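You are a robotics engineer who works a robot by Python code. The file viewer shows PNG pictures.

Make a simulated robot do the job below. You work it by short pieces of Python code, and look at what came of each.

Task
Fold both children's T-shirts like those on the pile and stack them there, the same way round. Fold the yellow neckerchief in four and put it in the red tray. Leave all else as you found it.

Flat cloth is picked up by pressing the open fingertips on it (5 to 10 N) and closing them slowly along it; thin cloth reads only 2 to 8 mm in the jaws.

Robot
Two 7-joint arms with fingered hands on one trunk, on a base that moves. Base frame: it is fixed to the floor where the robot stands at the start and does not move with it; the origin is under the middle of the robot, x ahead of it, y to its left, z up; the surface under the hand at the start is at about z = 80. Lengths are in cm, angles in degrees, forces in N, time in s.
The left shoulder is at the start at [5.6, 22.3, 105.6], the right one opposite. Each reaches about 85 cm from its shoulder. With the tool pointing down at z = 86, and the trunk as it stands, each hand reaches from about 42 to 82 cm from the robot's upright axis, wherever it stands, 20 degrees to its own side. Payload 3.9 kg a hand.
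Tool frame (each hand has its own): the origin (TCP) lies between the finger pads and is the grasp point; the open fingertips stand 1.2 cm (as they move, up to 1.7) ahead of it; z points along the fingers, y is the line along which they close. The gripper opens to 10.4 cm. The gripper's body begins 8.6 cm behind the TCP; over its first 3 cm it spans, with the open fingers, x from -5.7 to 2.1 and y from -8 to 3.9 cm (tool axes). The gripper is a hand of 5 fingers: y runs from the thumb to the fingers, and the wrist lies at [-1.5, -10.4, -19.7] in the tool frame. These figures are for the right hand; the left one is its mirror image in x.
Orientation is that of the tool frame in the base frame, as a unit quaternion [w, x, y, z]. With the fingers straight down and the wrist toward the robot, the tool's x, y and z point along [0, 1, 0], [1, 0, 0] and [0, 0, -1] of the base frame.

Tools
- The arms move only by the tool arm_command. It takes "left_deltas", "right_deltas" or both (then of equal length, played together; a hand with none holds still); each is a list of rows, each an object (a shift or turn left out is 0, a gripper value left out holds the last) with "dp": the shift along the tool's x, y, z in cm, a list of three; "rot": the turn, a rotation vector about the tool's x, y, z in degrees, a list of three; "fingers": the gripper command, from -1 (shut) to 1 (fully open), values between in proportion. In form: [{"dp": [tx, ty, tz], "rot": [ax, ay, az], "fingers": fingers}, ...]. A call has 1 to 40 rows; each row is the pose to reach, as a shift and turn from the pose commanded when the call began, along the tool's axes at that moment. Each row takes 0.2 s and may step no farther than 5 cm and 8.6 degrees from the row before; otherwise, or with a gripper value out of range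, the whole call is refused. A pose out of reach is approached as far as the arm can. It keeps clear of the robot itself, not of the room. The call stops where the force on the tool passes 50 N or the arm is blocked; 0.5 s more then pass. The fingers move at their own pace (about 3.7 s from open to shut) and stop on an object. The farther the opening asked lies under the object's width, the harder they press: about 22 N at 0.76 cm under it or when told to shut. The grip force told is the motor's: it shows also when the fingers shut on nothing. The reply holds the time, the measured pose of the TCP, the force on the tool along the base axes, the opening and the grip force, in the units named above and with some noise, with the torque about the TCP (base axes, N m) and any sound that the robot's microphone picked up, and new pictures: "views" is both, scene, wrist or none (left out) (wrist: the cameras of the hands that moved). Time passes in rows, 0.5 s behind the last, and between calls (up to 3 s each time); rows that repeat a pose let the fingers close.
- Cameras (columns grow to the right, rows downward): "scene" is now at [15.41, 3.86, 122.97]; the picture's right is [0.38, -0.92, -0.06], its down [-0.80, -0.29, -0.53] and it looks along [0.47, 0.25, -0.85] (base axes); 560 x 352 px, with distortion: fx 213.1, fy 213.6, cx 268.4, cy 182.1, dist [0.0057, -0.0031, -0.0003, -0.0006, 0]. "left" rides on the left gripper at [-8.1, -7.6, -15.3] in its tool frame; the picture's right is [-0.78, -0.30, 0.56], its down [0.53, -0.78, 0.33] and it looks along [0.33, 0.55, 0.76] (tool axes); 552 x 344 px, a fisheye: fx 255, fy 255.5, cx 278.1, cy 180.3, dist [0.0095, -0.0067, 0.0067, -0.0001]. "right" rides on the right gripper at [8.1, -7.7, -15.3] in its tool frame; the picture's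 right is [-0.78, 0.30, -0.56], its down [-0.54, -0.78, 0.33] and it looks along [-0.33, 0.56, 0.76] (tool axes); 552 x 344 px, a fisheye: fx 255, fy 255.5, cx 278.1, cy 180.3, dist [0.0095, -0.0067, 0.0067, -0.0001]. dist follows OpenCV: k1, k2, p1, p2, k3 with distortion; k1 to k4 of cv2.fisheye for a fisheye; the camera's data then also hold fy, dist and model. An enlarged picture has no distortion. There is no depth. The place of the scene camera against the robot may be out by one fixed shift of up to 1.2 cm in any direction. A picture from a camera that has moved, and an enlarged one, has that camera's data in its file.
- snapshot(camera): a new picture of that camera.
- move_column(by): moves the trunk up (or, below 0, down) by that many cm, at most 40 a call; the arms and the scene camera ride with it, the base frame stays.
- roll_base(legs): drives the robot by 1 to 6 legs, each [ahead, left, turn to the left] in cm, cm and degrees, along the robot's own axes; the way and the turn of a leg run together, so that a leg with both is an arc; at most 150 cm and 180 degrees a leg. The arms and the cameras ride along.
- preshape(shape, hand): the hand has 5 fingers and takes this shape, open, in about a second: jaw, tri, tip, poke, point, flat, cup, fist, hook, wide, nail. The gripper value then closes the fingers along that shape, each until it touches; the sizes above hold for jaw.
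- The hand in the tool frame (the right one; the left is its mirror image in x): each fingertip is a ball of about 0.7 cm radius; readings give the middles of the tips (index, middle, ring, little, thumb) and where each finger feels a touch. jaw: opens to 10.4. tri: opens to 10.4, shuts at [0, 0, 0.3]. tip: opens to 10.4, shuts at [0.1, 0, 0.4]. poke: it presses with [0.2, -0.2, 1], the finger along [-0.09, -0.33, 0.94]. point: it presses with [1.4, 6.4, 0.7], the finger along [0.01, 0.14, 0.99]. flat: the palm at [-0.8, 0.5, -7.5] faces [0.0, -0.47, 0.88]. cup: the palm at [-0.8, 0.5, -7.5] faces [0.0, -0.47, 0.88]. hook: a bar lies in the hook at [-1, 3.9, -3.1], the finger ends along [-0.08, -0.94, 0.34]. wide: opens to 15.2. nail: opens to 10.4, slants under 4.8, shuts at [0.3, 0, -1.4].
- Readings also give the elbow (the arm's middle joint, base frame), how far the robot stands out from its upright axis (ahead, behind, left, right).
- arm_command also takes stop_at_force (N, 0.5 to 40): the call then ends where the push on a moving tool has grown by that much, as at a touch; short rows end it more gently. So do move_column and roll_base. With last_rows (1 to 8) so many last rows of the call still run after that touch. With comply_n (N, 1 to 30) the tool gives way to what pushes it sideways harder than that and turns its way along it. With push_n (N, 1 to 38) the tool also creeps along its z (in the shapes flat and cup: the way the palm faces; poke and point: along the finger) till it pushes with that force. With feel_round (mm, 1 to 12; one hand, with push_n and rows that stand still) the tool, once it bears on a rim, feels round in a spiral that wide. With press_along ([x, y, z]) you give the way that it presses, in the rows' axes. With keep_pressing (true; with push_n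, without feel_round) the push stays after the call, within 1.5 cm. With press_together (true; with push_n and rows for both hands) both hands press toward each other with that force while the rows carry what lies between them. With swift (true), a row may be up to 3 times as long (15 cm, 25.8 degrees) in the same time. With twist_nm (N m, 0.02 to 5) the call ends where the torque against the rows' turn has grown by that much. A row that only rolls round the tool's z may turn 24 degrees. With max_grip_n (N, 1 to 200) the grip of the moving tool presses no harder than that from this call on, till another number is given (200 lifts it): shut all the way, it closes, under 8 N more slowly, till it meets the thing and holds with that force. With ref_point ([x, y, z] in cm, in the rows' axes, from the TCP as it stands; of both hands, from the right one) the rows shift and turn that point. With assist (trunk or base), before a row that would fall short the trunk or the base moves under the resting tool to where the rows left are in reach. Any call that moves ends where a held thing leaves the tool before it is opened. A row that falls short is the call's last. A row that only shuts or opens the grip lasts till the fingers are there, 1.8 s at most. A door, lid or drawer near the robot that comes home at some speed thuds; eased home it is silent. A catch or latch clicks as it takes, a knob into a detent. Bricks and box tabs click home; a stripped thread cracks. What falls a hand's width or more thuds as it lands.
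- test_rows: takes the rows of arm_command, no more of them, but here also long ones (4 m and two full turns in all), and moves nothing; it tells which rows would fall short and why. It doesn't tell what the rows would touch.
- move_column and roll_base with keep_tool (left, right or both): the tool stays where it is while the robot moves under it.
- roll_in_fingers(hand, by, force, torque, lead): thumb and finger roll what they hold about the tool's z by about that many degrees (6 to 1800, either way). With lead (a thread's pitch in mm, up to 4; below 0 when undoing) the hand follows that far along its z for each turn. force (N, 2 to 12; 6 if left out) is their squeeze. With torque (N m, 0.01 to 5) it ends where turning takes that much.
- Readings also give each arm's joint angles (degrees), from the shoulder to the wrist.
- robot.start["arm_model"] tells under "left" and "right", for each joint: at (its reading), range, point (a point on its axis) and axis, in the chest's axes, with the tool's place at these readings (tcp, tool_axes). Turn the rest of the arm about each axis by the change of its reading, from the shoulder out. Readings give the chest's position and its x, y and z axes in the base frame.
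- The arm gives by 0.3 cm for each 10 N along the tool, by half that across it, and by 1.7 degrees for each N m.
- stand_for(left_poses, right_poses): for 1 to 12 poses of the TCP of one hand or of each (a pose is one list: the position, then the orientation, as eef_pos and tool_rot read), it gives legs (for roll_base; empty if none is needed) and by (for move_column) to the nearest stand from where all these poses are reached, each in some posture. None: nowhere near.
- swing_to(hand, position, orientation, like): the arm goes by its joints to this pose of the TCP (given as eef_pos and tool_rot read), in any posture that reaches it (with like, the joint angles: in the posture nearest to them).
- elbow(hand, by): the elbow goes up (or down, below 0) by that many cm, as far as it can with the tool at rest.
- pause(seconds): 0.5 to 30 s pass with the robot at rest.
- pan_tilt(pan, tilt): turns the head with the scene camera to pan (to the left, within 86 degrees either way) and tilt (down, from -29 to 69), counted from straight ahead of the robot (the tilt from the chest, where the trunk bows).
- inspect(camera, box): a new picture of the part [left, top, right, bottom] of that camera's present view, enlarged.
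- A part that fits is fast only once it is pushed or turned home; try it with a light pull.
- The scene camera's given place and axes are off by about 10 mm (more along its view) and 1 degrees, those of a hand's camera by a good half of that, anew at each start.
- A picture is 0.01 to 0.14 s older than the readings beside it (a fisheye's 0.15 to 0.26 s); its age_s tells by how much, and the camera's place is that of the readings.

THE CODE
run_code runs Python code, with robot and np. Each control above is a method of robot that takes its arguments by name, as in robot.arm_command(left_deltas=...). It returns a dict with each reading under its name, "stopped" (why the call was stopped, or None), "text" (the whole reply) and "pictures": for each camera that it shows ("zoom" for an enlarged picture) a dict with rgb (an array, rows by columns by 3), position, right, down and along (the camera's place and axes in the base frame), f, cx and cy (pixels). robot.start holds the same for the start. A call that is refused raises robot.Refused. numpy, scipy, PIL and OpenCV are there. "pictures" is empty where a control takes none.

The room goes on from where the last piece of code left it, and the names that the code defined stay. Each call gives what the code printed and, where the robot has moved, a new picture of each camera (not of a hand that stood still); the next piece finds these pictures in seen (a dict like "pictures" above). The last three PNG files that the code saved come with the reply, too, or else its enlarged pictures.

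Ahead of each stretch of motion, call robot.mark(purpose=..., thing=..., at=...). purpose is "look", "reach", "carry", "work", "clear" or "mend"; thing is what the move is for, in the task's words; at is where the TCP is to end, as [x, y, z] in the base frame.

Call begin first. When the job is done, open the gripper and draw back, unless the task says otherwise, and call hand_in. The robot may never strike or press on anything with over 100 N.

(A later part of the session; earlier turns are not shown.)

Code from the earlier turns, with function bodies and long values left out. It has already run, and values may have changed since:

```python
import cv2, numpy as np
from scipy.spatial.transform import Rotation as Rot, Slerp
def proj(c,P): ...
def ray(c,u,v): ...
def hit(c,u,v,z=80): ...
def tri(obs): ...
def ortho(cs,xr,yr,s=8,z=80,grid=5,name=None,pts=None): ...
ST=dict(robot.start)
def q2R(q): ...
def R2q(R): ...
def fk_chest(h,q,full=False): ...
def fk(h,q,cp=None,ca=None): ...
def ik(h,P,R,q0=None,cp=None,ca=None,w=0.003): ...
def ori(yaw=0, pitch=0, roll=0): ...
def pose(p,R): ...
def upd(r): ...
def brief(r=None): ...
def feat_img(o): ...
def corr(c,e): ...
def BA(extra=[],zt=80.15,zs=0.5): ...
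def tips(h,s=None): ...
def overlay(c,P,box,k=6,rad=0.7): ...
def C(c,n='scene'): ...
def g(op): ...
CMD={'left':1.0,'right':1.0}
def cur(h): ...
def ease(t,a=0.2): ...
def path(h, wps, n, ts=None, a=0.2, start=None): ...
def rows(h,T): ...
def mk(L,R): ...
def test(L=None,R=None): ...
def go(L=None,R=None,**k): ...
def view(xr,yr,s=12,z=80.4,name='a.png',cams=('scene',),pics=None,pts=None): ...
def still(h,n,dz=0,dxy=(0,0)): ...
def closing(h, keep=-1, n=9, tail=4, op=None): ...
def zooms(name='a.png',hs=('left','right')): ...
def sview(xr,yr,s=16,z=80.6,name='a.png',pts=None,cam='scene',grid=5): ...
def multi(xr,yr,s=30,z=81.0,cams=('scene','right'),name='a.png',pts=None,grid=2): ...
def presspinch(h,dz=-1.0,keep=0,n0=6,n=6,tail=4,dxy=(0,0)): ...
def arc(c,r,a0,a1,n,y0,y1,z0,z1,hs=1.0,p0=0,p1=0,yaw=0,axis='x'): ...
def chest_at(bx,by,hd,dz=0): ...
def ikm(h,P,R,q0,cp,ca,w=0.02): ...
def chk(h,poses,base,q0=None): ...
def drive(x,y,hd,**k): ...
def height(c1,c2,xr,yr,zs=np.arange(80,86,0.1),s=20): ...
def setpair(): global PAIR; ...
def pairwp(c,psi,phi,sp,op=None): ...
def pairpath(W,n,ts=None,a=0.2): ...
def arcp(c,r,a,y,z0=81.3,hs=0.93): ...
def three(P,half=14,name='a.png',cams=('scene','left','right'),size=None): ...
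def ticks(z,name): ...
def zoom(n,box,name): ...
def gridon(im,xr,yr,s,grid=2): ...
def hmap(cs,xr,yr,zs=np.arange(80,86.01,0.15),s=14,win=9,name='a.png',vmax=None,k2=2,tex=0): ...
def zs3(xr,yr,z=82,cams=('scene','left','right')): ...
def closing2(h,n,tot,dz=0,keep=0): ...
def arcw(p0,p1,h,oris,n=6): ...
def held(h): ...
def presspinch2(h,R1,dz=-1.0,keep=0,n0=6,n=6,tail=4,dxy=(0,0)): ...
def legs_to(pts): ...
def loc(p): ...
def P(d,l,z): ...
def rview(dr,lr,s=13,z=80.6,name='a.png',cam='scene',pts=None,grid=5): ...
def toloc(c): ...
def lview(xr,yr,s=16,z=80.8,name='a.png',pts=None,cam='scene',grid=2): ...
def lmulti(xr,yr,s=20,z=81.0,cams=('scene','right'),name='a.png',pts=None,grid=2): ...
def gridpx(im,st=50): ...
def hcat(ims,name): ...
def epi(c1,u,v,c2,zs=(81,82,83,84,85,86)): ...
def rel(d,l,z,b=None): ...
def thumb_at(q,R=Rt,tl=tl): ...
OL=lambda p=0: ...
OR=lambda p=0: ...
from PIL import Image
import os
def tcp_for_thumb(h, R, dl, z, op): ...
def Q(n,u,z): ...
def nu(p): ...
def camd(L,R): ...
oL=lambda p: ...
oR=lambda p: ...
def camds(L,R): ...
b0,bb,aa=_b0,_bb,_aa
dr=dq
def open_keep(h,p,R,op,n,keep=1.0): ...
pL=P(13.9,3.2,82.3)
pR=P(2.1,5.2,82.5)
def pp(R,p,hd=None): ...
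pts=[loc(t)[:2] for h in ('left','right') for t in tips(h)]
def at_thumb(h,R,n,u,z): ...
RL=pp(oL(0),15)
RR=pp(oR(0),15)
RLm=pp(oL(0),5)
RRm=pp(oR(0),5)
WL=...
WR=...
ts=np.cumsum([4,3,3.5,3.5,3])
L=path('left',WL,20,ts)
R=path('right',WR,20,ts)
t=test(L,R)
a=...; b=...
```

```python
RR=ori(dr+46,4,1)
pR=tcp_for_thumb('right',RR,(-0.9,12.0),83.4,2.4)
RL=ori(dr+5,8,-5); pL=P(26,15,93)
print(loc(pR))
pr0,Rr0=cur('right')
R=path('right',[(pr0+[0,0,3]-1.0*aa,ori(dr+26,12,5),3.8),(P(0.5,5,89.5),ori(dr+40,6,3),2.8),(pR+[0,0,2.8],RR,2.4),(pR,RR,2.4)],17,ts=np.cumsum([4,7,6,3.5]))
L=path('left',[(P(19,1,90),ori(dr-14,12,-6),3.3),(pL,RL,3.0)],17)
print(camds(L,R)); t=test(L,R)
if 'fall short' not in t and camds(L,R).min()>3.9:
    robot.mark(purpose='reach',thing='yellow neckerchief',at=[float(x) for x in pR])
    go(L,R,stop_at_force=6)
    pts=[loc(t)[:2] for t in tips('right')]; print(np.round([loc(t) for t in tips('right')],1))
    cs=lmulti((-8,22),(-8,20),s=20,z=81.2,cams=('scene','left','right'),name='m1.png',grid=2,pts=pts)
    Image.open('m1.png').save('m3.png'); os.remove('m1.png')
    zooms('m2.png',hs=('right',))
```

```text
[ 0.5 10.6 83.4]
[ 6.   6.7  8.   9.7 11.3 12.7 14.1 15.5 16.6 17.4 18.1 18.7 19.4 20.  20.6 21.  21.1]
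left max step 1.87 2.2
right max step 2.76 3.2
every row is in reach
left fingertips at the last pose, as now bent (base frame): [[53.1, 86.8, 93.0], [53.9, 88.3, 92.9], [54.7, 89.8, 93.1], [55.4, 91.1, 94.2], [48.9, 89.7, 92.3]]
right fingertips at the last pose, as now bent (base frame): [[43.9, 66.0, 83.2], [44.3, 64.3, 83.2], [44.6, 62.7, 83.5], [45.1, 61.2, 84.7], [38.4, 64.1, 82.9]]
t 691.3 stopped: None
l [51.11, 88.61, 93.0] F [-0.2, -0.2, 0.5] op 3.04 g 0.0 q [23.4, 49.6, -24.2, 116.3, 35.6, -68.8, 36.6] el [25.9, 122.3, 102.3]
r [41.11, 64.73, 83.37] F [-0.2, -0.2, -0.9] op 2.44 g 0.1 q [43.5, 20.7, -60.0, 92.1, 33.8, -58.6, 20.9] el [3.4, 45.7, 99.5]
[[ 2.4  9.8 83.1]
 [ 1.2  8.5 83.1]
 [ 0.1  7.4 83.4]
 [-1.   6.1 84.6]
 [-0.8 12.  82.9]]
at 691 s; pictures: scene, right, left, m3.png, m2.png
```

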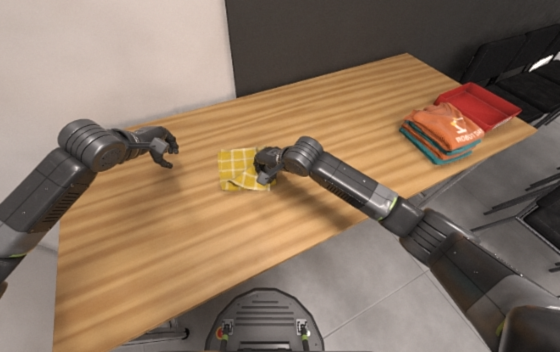

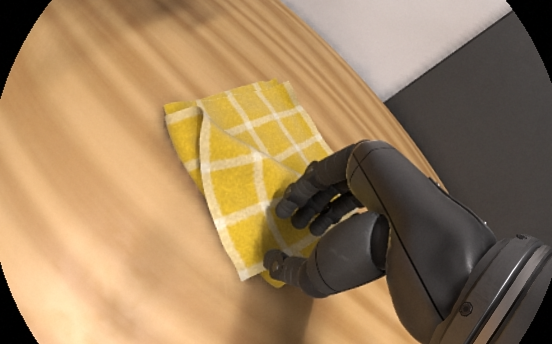

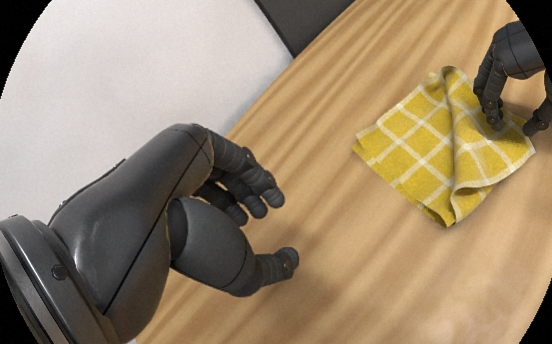

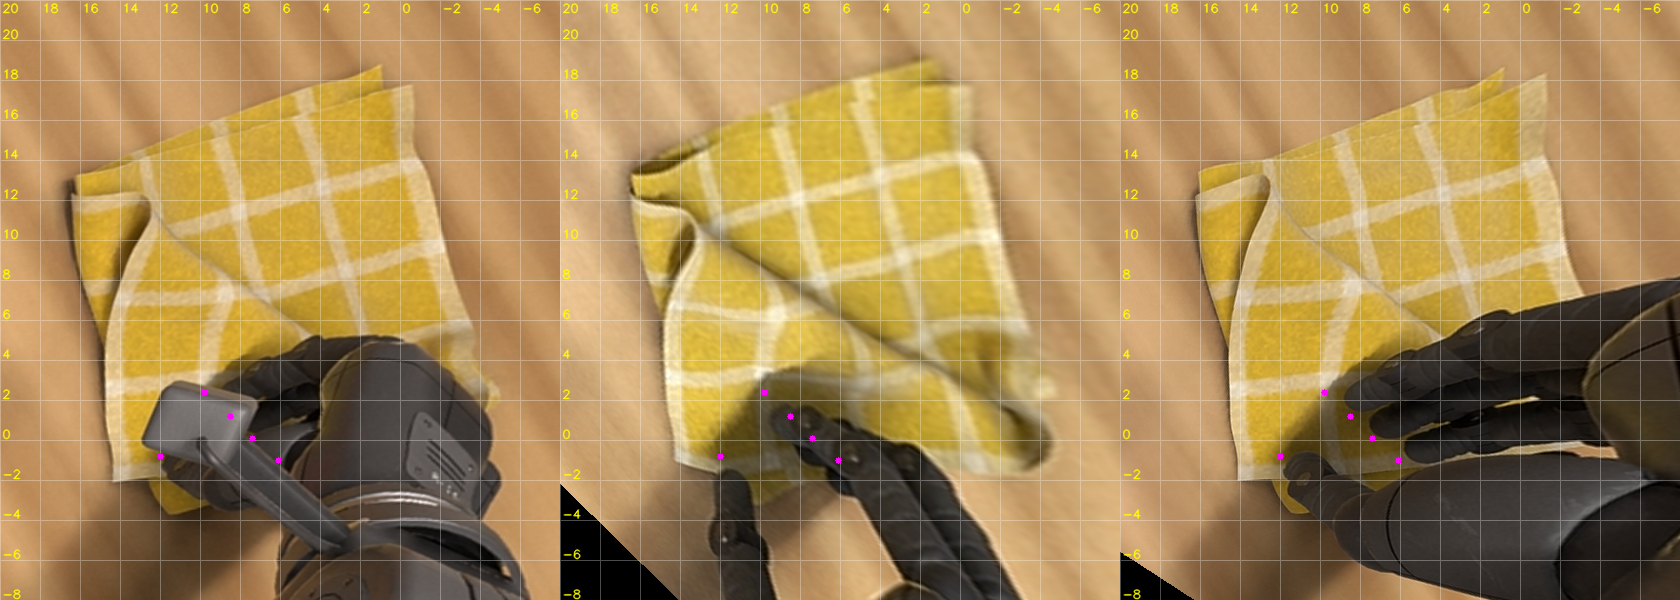

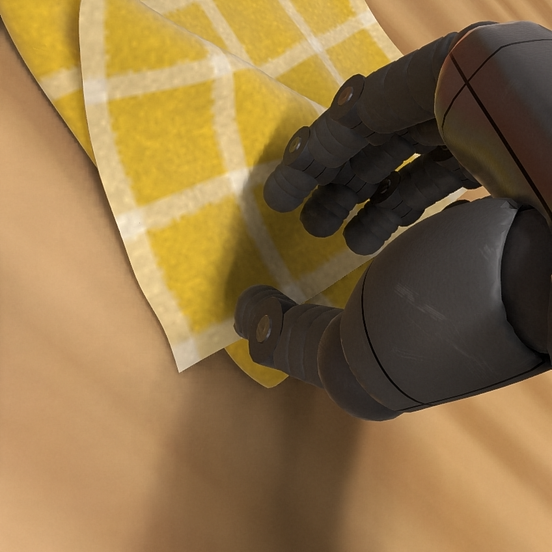

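```python
robot.mark(purpose='work',thing='yellow neckerchief',at=[float(x) for x in cur('right')[0]-[0,0,1.7]])
R=presspinch('right',dz=-1.4,keep=-0.4,n0=7,n=8,tail=4,dxy=(0.15*bb+0.1*aa)[:2])
r=go(None,R,push_n=6)
if ST['right_grip_force']>8:
    p,Rr=cur('right')
    go(None,path('right',[(p+[0,0,3.5]+0.5*bb-0.4*aa,Rr,None)],5))
print(loc(cur('right')[0]))
a=robot.inspect(camera='right',box=[140,70,360,310])['pictures']['zoom']['rgb']
b=robot.inspect(camera='left',box=[340,40,552,240])['pictures']['zoom']['rgb']
Image.fromarray(np.hstack([a,b])).save('m2.png')
```

```text
t 696.7 stopped: None
l [51.11, 88.62, 93.03] F [0.0, 0.0, 0.2] op 3.04 g 0.0 q [23.5, 49.6, -24.3, 116.2, 35.6, -68.9, 36.5] el [26.0, 122.3, 102.3]
r [40.96, 64.93, 81.27] F [0.1, 0.2, 6.3] op 0.35 g 22.0 q [41.5, 20.3, -60.4, 90.1, 32.1, -55.3, 20.4] el [2.8, 46.2, 98.7]
t 698.0 stopped: None
l [51.16, 88.59, 93.01] F [-0.2, 0.0, 0.2] op 3.04 g 0.0 q [23.5, 49.6, -24.3, 116.2, 35.6, -68.9, 36.5] el [26.0, 122.3, 102.3]
r [41.46, 65.09, 84.25] F [-0.2, -0.2, -1.1] op 0.09 g 22.0 q [44.1, 19.9, -59.4, 92.4, 33.9, -60.0, 21.0] el [3.9, 45.9, 99.6]
[ 1.  10.6 84.2]
at 698 s; pictures: scene, right, m2.png
```

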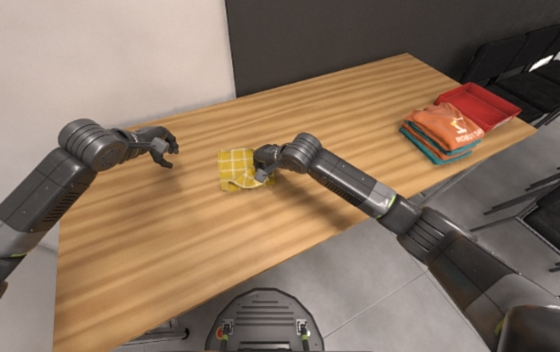

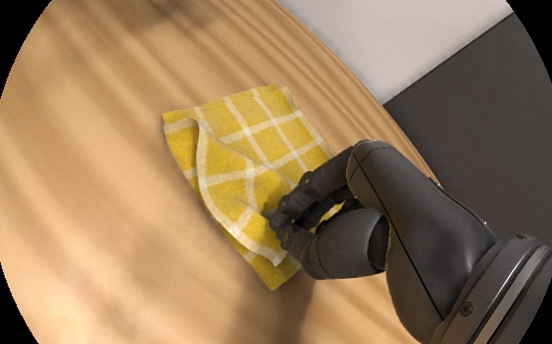

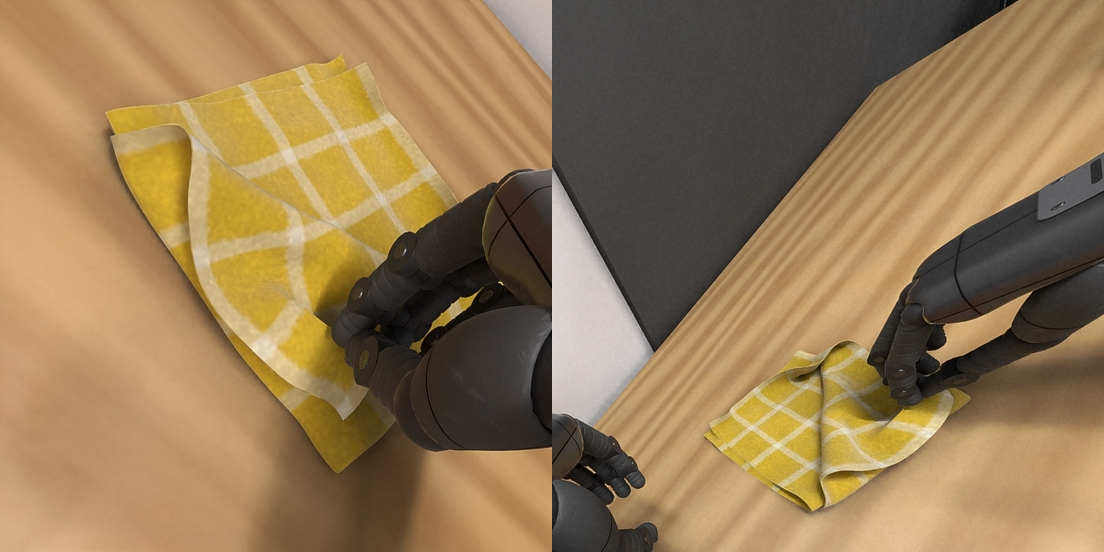

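```python
o=lambda y,p,r:ori(dr+y,p,r)
W=[(P(4,8.7,87.2),o(48,2,1),0),(P(8,5.8,87.8),o(51,0,1),0),(P(11.3,3.5,85.8),o(54,-4,1),0),(P(12.8,2.4,83.6),o(55,-8,1),0)]
R=path('right',W,14)
t=test(None,R)
robot.mark(purpose='work',thing='yellow neckerchief',at=[float(x) for x in W[-1][0]])
go(None,R)
pts=[loc(t)[:2] for t in tips('right')]
cs=lmulti((-8,22),(-8,20),s=20,z=80.9,cams=('scene','left','right'),name='m1.png',grid=2,pts=pts)
Image.open('m1.png').save('m3.png'); os.remove('m1.png')
a=robot.inspect(camera='right',box=[140,100,380,340])['pictures']['zoom']['rgb']
b=robot.inspect(camera='left',box=[340,60,552,240])['pictures']['zoom']['rgb']
Image.fromarray(np.hstack([a,b])).save('m2.png')
```

```text
right max step 1.6 1.9
every row is in reach
right fingertips at the last pose, as now bent (base frame): [[55.0, 71.6, 83.2], [55.7, 69.9, 83.3], [55.9, 68.3, 83.6], [56.9, 66.9, 84.7], [54.9, 70.7, 83.7]]
t 701.4 stopped: None
l [51.17, 88.57, 93.01] F [-0.4, 0.0, 0.3] op 3.04 g 0.1 q [23.6, 49.5, -24.4, 116.4, 35.4, -69.1, 36.7] el [26.0, 122.2, 102.3]
r [54.7, 70.62, 83.66] F [-0.4, 0.1, -0.5] op 0.09 g 22.3 q [70.1, -18.3, -67.9, 16.7, 66.5, -51.2, -17.3] el [18.9, 62.7, 111.7]
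at 701 s; pictures: scene, right, m3.png, m2.png
```

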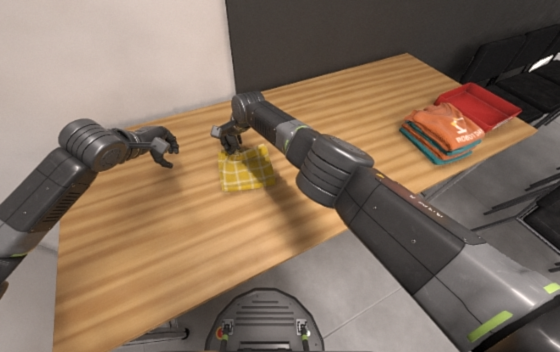

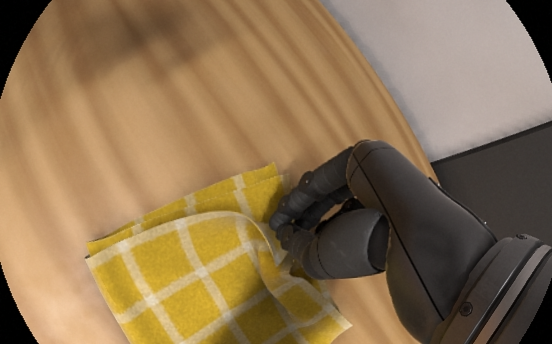

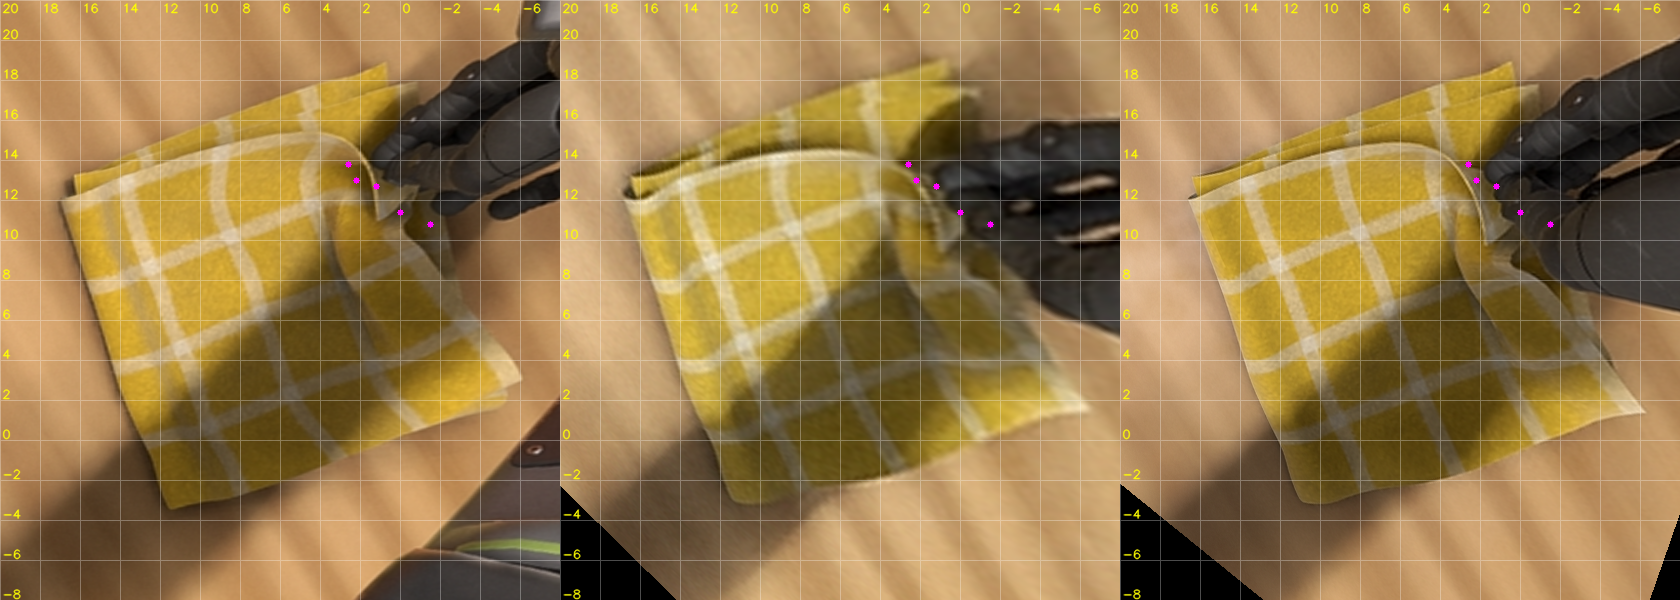

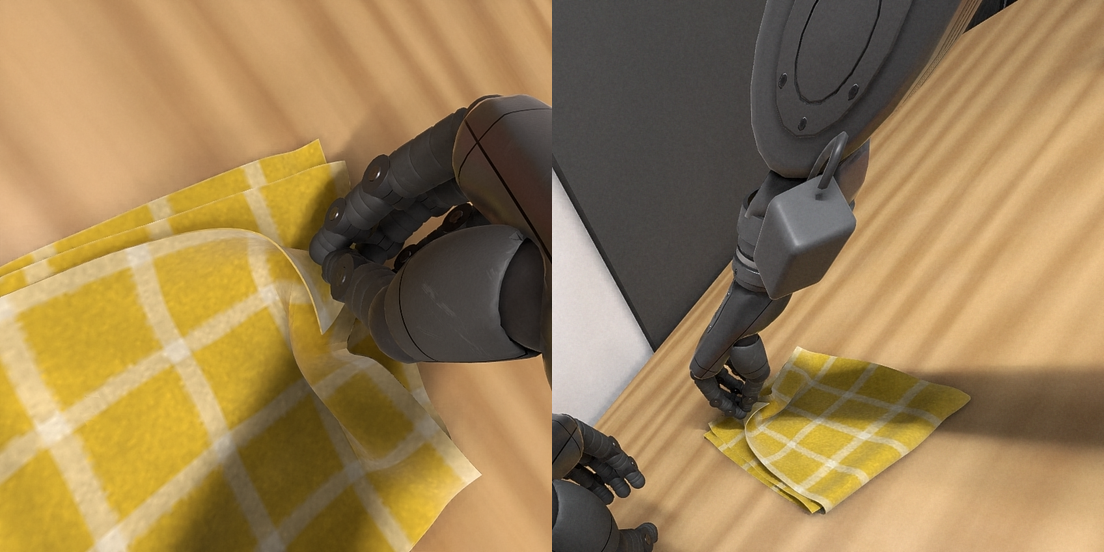

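```python
RR=o(58,-2,1); pR=P(13.8,2.2,82.6)
R=path('right',[(pR,RR,0)],4)
R+=open_keep('right',pR,RR,4.8,9); R=[(p+np.array([0,0,0.5*max(0,i-3)/9]),r,f) for i,(p,r,f) in enumerate(R)]; R+=R[-1:]*2
t=test(None,R)
if 'fall short' not in t:
    robot.mark(purpose='work',thing='yellow neckerchief',at=[float(x) for x in pR])
    go(None,R)
    pts=[loc(t)[:2] for t in tips('right')]; print(np.round([loc(t) for t in tips('right')],1))
    cs=lmulti((2,22),(-6,12),s=30,z=81.4,cams=('scene','left','right'),name='m1.png',grid=2,pts=pts)
    Image.open('m1.png').save('m3.png'); os.remove('m1.png')
    a=robot.inspect(camera='right',box=[160,130,360,330])['pictures']['zoom']['rgb']
    b=robot.inspect(camera='left',box=[340,100,470,220])['pictures']['zoom']['rgb']
    Image.fromarray(np.hstack([a,b])).save('m2.png')
```

```text
right max step 0.46 2.1
every row is in reach
right fingertips at the last pose, as now bent (base frame): [[53.6, 71.4, 82.8], [54.4, 69.8, 82.8], [54.6, 68.1, 83.1], [55.6, 66.7, 84.3], [53.5, 70.5, 83.3]]
t 704.5 stopped: None
l [51.17, 88.58, 92.99] F [-0.2, 0.1, 0.1] op 3.04 g 0.0 q [23.5, 49.5, -24.3, 116.3, 35.4, -68.9, 36.6] el [26.0, 122.3, 102.3]
r [53.29, 70.38, 83.14] F [-0.3, 0.0, -0.9] op 4.6 g 0.0 q [68.0, -4.0, -81.9, 42.1, 71.8, -44.4, -5.3] el [16.8, 55.2, 109.5]
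[[14.8  2.3 82.6]
 [13.9  0.8 82.6]
 [13.2 -0.6 83. ]
 [12.3 -2.  84.1]
 [ 9.1  5.1 83. ]]
at 705 s; pictures: scene, right, m3.png, m2.png
```

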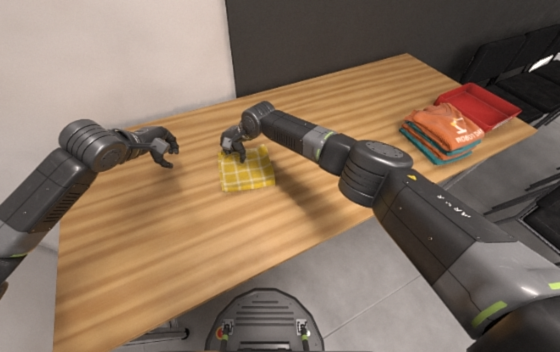

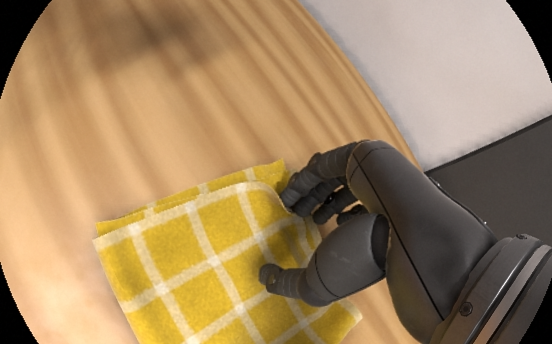

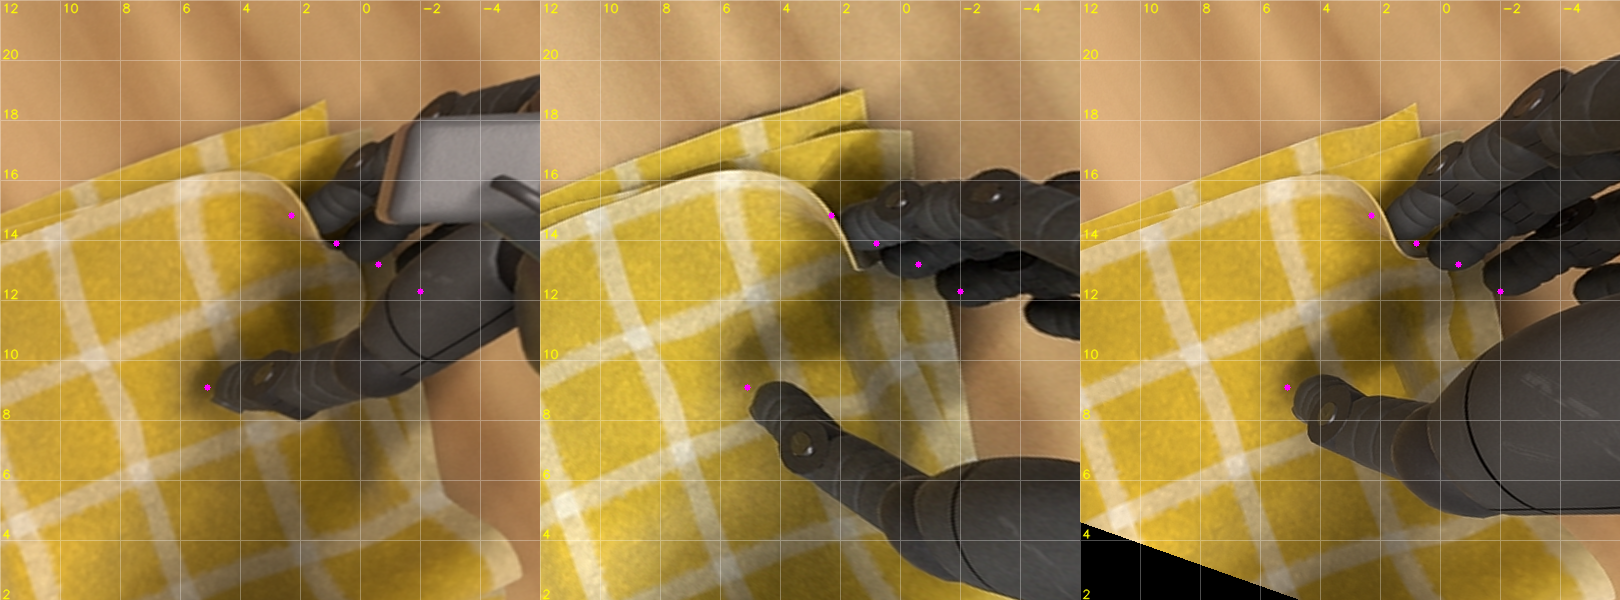

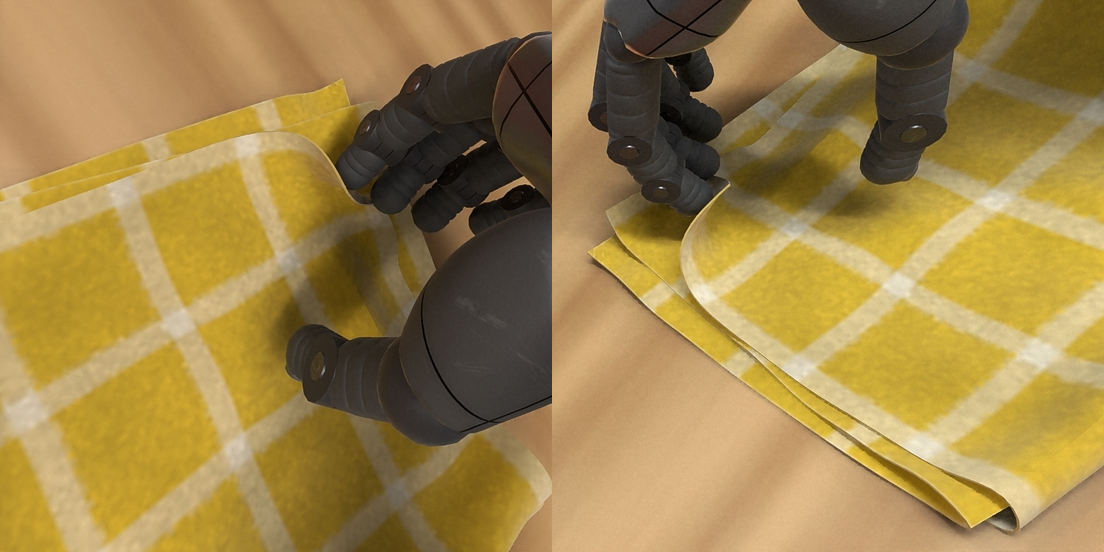

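```python
R1=o(54,6,1); R2=o(48,13,1); R3=o(44,16,1)
WR=[(at_thumb('right',R1,12,2.9,82.15),R1,None),(at_thumb('right',R2,15,1.0,82.1),R2,None),(at_thumb('right',R3,17.2,-0.3,82.9),R3,None),(P(17.5,0,88),o(42,14,2),4.2),(P(8,6,90.5),o(40,11,3),3.6),(P(-2.3,10.3,88),o(39,9,3),3.0)]
ts=np.cumsum([4,3.5,3,4.5,7.5,9])
R=path('right',WR,26,ts)
pl0,Rl0=cur('left')
L=path('left',[(pl0,Rl0,3.0),(P(21,16,91.5),o(3,9,-4),3.0),(P(11.5,15.2,88),o(-1,9,-3),3.0)],26,ts=[ts[3]+3,ts[4]+2,ts[5]])
print(camds(L,R), [round(float(np.linalg.norm(a[0]-b[0])),0) for a,b in zip(L,R)]); t=test(L,R)
if 'fall short' not in t and camds(L,R).min()>3.9:
    robot.mark(purpose='work',thing='yellow neckerchief',at=[float(x) for x in WR[2][0]])
    go(L,R)
    pts=[loc(t)[:2] for h in ('left','right') for t in tips(h)]
    cs=lmulti((-8,22),(-8,20),s=20,z=80.9,cams=('scene','left','right'),name='m1.png',grid=2,pts=pts)
    Image.open('m1.png').save('m3.png'); os.remove('m1.png')
    a=robot.inspect(camera='right',box=[80,60,360,320])['pictures']['zoom']['rgb']
    b=robot.inspect(camera='left',box=[190,60,470,320])['pictures']['zoom']['rgb']
    Image.fromarray(np.hstack([a,b])).save('m2.png')
```

```text
[16.1 16.2 16.3 16.5 16.7 16.9 16.9 17.  17.1 16.5 15.1 13.5 12.3 11.5 11.3 11.2 11.2 10.9 10.7 10.4  9.9  9.2  8.6  8.2  7.9  7.8] [21.0, 21.0, 21.0, 21.0, 21.0, 21.0, 21.0, 21.0, 21.0, 20.0, 19.0, 18.0, 18.0, 17.0, 18.0, 18.0, 18.0, 18.0, 18.0, 17.0, 17.0, 16.0, 16.0, 15.0, 15.0, 15.0]
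left max step 2.07 0.9
right max step 2.66 4.0
right hand would fall short: row 9, 10 (row 9: the arm would meet the robot's body; short by 1.1 cm and 2.0 degrees; another posture of the arm reaches the last pose; with assist the robot looks for a place from which the rows are in reach)
left fingertips at the last pose, as now bent (base frame): [[44.7, 74.6, 88.0], [45.6, 76.0, 87.9], [46.5, 77.3, 88.2], [47.4, 78.6, 89.4], [41.3, 77.5, 87.4]]
right fingertips at the last pose, as now bent (base frame): [[43.0, 63.1, 88.2], [43.2, 61.5, 88.1], [43.4, 59.9, 88.4], [43.5, 58.2, 89.5], [36.8, 61.8, 87.2]]
at 705 s; pictures: scene
```

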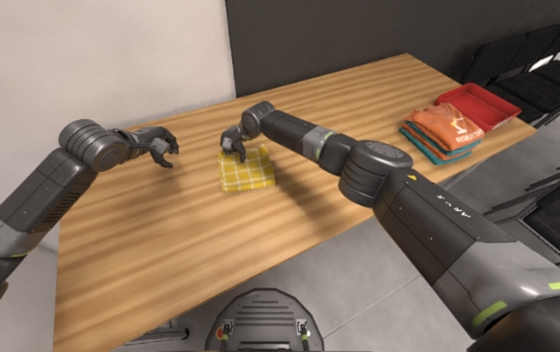

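```python
R1=o(54,8,1); R2=o(49,17,1); R3=o(46,22,1)
WR=[(at_thumb('right',R1,11.7,3.1,82.2),R1,None),(at_thumb('right',R2,14.3,1.4,82.1),R2,None),(at_thumb('right',R3,16.0,0.4,82.7),R3,None),(P(16.5,0.5,88),o(44,20,2),4.2),(P(8,6,90.5),o(41,14,3),3.6),(P(-2.3,10.3,88),o(39,9,3),3.0)]
ts=np.cumsum([4.5,4.2,3,4.5,7.5,9])
R=path('right',WR,26,ts)
L=path('left',[(pl0,Rl0,3.0),(P(21,16,91.5),o(3,9,-4),3.0),(P(11.5,15.2,88),o(-1,9,-3),3.0)],26,ts=[ts[3]+3,ts[4]+2,ts[5]])
print(camds(L,R)); t=test(L,R)
if 'fall short' not in t and camds(L,R).min()>3.9:
    robot.mark(purpose='work',thing='yellow neckerchief',at=[float(x) for x in WR[2][0]])
    go(L,R)
    pts=[loc(t)[:2] for h in ('left','right') for t in tips(h)]
    cs=lmulti((-8,22),(-8,20),s=20,z=80.9,cams=('scene','left','right'),name='m1.png',grid=2,pts=pts)
    Image.open('m1.png').save('m3.png'); os.remove('m1.png')
    a=robot.inspect(camera='right',box=[80,60,360,320])['pictures']['zoom']['rgb']
    b=robot.inspect(camera='left',box=[190,60,470,320])['pictures']['zoom']['rgb']
    Image.fromarray(np.hstack([a,b])).save('m2.png')
```

```text
[16.1 16.2 16.3 16.5 16.8 17.  17.1 17.2 17.2 17.  15.9 14.4 13.1 12.3 12.  12.  11.7 11.3 10.9 10.6 10.   9.3  8.7  8.2  7.9  7.8]
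left max step 2.11 0.9
right max step 2.48 3.9
every row is in reach
left fingertips at the last pose, as now bent (base frame): [[44.7, 74.6, 88.0], [45.6, 76.0, 87.9], [46.5, 77.3, 88.2], [47.4, 78.6, 89.4], [41.3, 77.5, 87.4]]
right fingertips at the last pose, as now bent (base frame): [[43.0, 63.1, 88.2], [43.2, 61.5, 88.1], [43.4, 59.9, 88.4], [43.5, 58.2, 89.5], [36.8, 61.8, 87.2]]
t 710.7 stopped: None
l [43.19, 76.37, 88.0] F [-0.4, -0.1, 0.4] op 3.04 g 0.1 q [24.8, 31.6, -40.0, 117.4, 13.8, -74.2, 42.3] el [25.1, 113.5, 96.3]
r [39.92, 62.16, 88.07] F [-0.2, -0.3, -1.1] op 3.08 g 0.0 q [62.5, 33.1, -82.8, 102.5, 33.9, -50.2, 49.8] el [3.7, 38.6, 108.5]
at 711 s; pictures: scene, right, left, m3.png, m2.png
```

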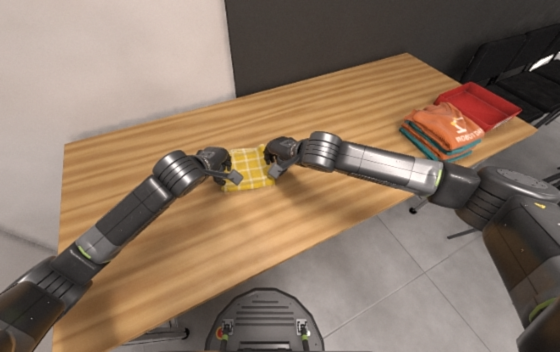

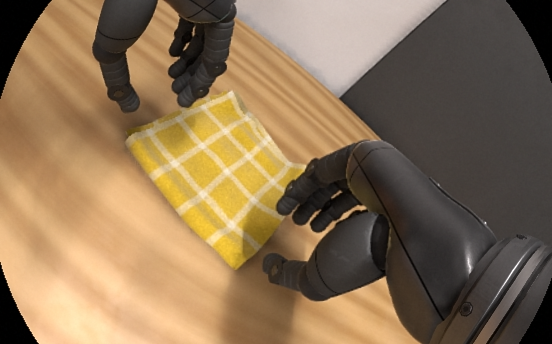

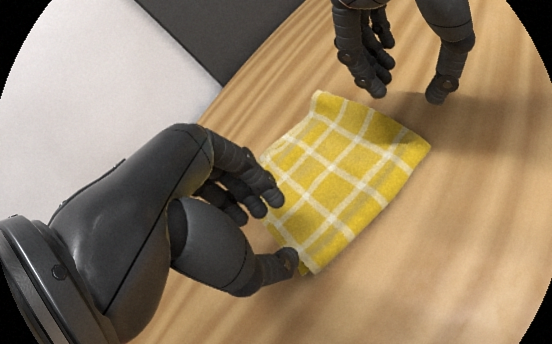

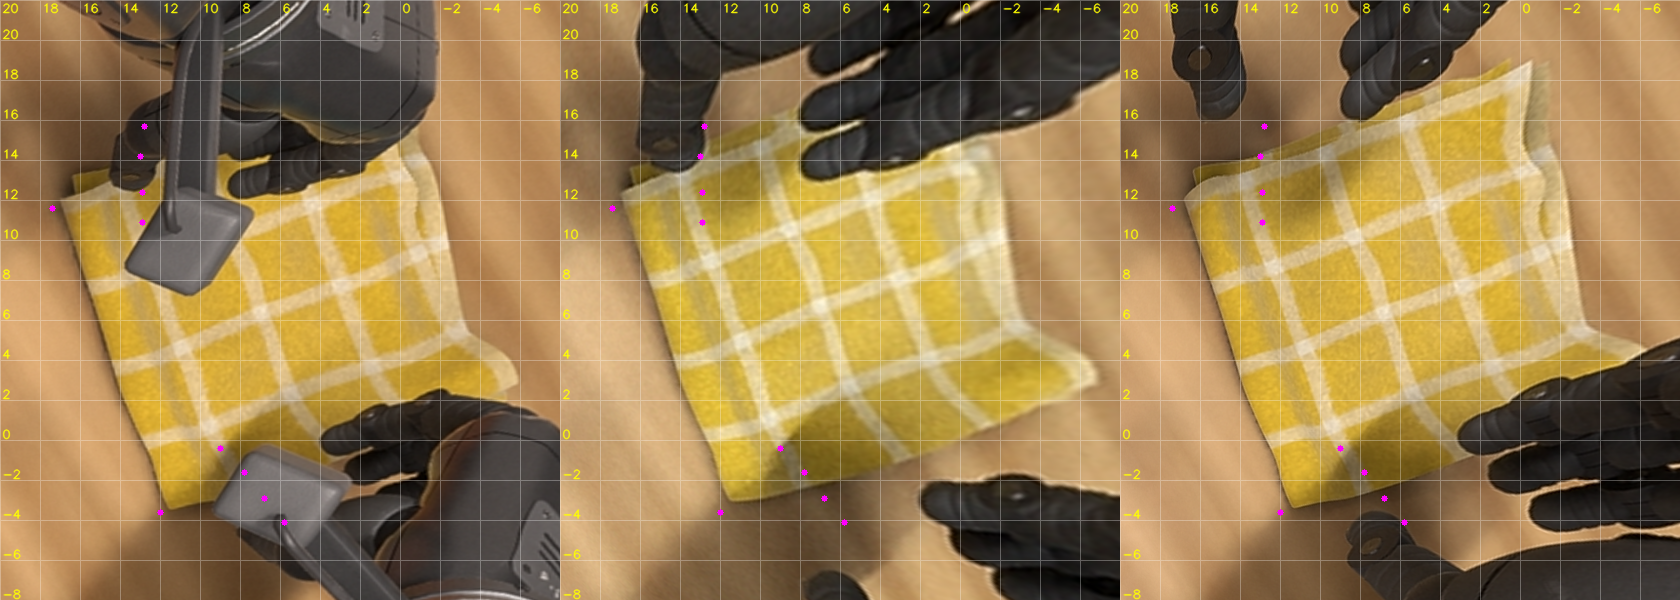

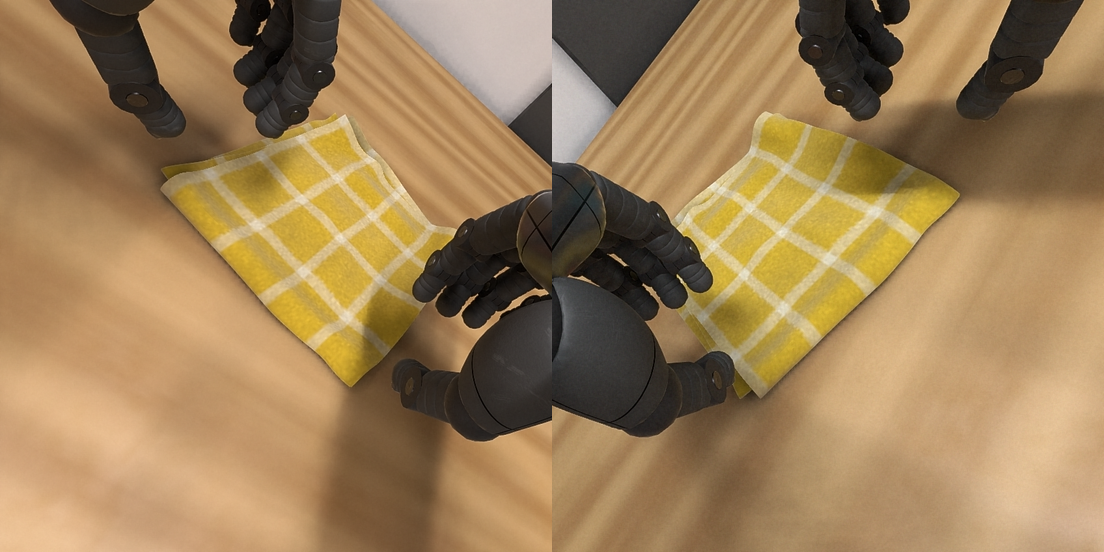

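```python
_a=np.arctan2(16.8-11.4,12+3.3); print(np.degrees(_a))
_b0=P(-3.3,11.4,0); _bb=np.cos(_a)*bb+np.sin(_a)*aa; _aa=-np.sin(_a)*bb+np.cos(_a)*aa
b0,bb,aa=_b0,_bb,_aa; dr=dr+np.degrees(_a); print(dr)
RL=o(-21,9,-1); RR=o(21,9,1)
pL=tcp_for_thumb('left',RL,(14.8,1.1),83.1,2.4); pR=tcp_for_thumb('right',RR,(1.3,1.1),83.1,2.4)
print(loc(pL),loc(pR))
L=path('left',[(pL+[0,0,1.5],RL,2.4),(pL,RL,2.4)],7); R=path('right',[(pR+[0,0,1.5],RR,2.4),(pR,RR,2.4)],7)
print(camds(L,R)); t=test(L,R)
if 'fall short' not in t and camds(L,R).min()>3.9:
    robot.mark(purpose='reach',thing='yellow neckerchief',at=[float(x) for x in pL])
    go(L,R,stop_at_force=6)
    for h in ('left','right'): print(h,np.round([loc(t) for t in tips(h)],1))
    pts=[loc(t)[:2] for h in ('left','right') for t in tips(h)]
    cs=lmulti((-3,21),(-8,5),s=30,z=80.6,cams=('left','right'),name='m1.png',grid=2,pts=pts)
    Image.open('m1.png').save('m3.png'); os.remove('m1.png')
    zooms('m2.png')
```

```text
19.44003482817619
-12.970555271055407
[14.1 -0.6 83.1] [ 2.  -0.6 83.1]
[7.4 6.3 5.4 4.8 4.6 4.6 4.6]
left max step 0.94 0.6
right max step 0.97 0.5
every row is in reach
left fingertips at the last pose, as now bent (base frame): [[43.7, 73.6, 83.1], [44.6, 75.0, 83.0], [45.5, 76.4, 83.4], [46.4, 77.6, 84.6], [40.3, 76.6, 82.5]]
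right fingertips at the last pose, as now bent (base frame): [[41.6, 64.6, 83.0], [41.9, 62.9, 83.0], [42.1, 61.3, 83.4], [42.3, 59.8, 84.6], [37.3, 63.4, 82.4]]
t 713.3 stopped: None
l [42.15, 75.45, 83.13] F [-0.3, -0.6, 0.3] op 2.42 g 0.1 q [21.6, 29.0, -43.6, 112.4, 6.9, -69.6, 42.9] el [23.3, 112.8, 94.8]
r [39.44, 63.69, 83.07] F [-0.1, -0.5, -1.1] op 2.51 g 0.1 q [56.7, 30.0, -84.0, 98.9, 25.4, -48.4, 51.5] el [3.7, 40.4, 105.5]
left [[12.8 -2.1 83. ]
 [14.4 -2.9 83. ]
 [15.9 -3.4 83.4]
 [17.4 -3.9 84.6]
 [14.6  1.3 82.6]]
right [[ 3.2 -2.2 83.1]
 [ 1.7 -2.8 83. ]
 [ 0.2 -3.2 83.4]
 [-1.3 -4.  84.5]
 [ 1.3  1.3 82.5]]
at 713 s; pictures: scene, right, left, m3.png, m2.png
```

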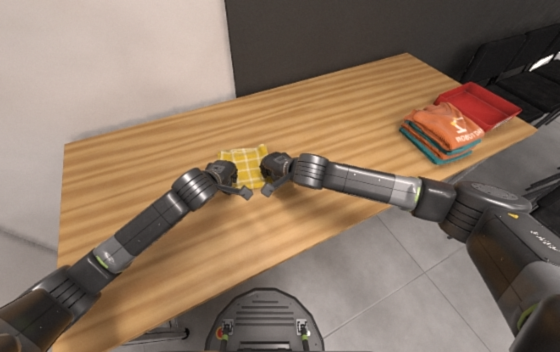

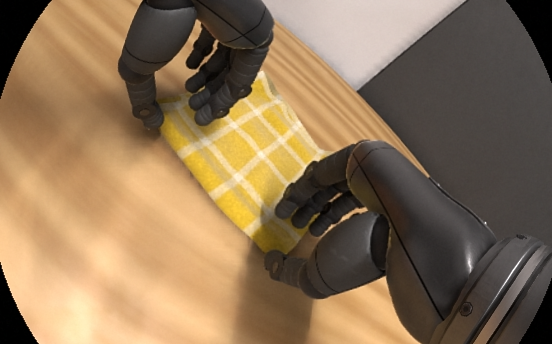

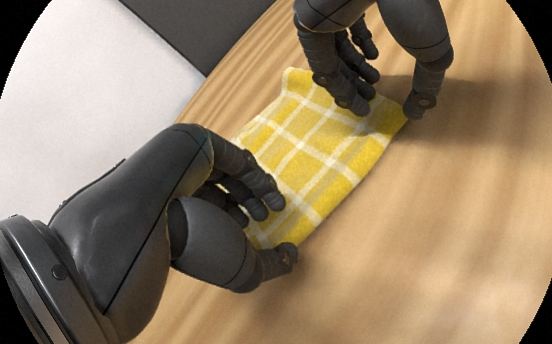

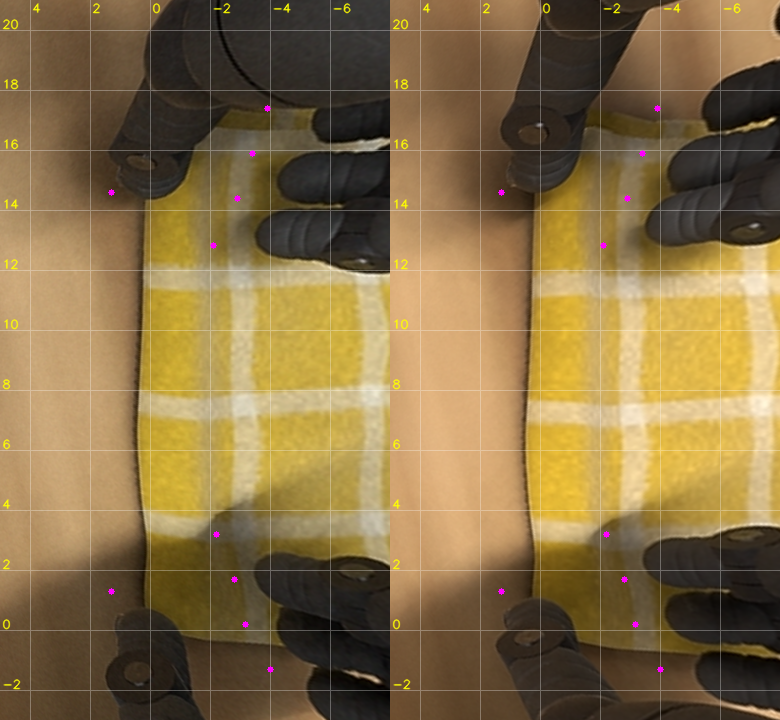

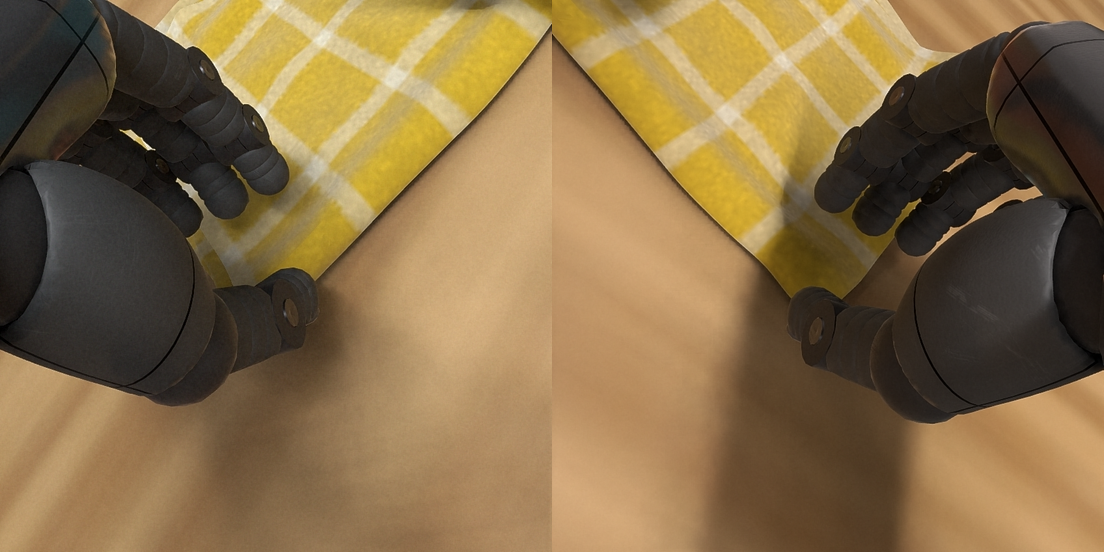

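```python
def rollpinch(h,R1,dz,keep=0.85,n0=7,n=8,tail=4,dxy=(0,0)):
    p,Ra=cur(h); op=(CMD[h]+1)*5.2; d=np.array([dxy[0],dxy[1],dz]); T=[]
    for i in range(n0): T.append((p+d*min(1,(i+1)/3),Ra,CMD[h]))
    S=Slerp([0,1],Rot.concatenate([Ra,R1])); f=lambda o_:np.array([0,keep*(max(o_,0.6)+1.2)/2,0.4])
    F=p+d+Ra.apply(f(op))
    for i in range(1,n+tail+1):
        t=min(1,i/n); o_=op*(1-t); T.append((F-S(t).apply(f(o_)),S(t),g(o_)))
    return T
L=rollpinch('left',o(-21,18,-1),-1.35,dxy=(0.1*bb-0.1*aa)[:2]); R=rollpinch('right',o(21,18,1),-1.3,dxy=(-0.1*aa)[:2])
print(camds(L,R)); t=test(L,R)
if 'fall short' not in t:
    robot.mark(purpose='work',thing='yellow neckerchief',at=[float(x) for x in L[-1][0]])
    go(L,R,push_n=7)
    if ST['left_grip_force']>8 and ST['right_grip_force']>8:
        go(*[path(h,[(cur(h)[0]+[0,0,3.8]-0.6*aa,cur(h)[1],None)],5) for h in ('left','right')])
    a=robot.inspect(camera='right',box=[100,70,360,310])['pictures']['zoom']['rgb']
    b=robot.inspect(camera='left',box=[190,70,450,310])['pictures']['zoom']['rgb']
    Image.fromarray(np.hstack([a,b])).save('m2.png')
```

```text
[4.6 4.6 4.6 4.6 4.6 4.6 4.6 4.8 4.9 5.  5.1 5.2 5.3 5.5 5.7 5.7 5.7 5.7 5.7]
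left max step 0.45 1.2
right max step 0.43 1.1
every row is in reach
left fingertips at the last pose, as now bent (base frame): [[44.1, 73.5, 82.0], [45.2, 74.8, 82.0], [46.0, 76.2, 82.3], [46.7, 77.6, 83.5], [41.3, 76.0, 80.8]]
right fingertips at the last pose, as now bent (base frame): [[42.1, 64.6, 82.0], [42.5, 62.9, 82.0], [42.5, 61.3, 82.3], [42.6, 59.7, 83.5], [38.5, 63.5, 80.9]]
t 717.7 stopped: None
l [42.97, 74.89, 81.08] F [-0.8, 0.5, 7.2] op 0.39 g 21.7 q [15.1, 28.6, -43.2, 109.2, -6.2, -55.4, 47.4] el [20.5, 113.9, 93.6]
r [40.5, 63.97, 81.21] F [1.6, 0.3, 5.5] op 0.0 g 22.4 q [48.0, 29.9, -79.9, 96.4, 9.2, -39.6, 56.0] el [1.3, 41.5, 102.0]
t 719.3 stopped: None
l [43.69, 74.78, 84.39] F [0.0, -0.1, 0.2] op 0.32 g 21.9 q [18.1, 29.2, -42.2, 113.0, -1.8, -60.9, 45.0] el [21.9, 113.6, 94.3]
r [41.07, 63.65, 84.43] F [0.1, -0.7, -1.4] op 0.0 g 3.0 q [51.8, 30.8, -79.5, 99.7, 14.7, -43.3, 53.9] el [2.1, 40.7, 103.7]
at 719 s; pictures: scene, right, left, m2.png
```

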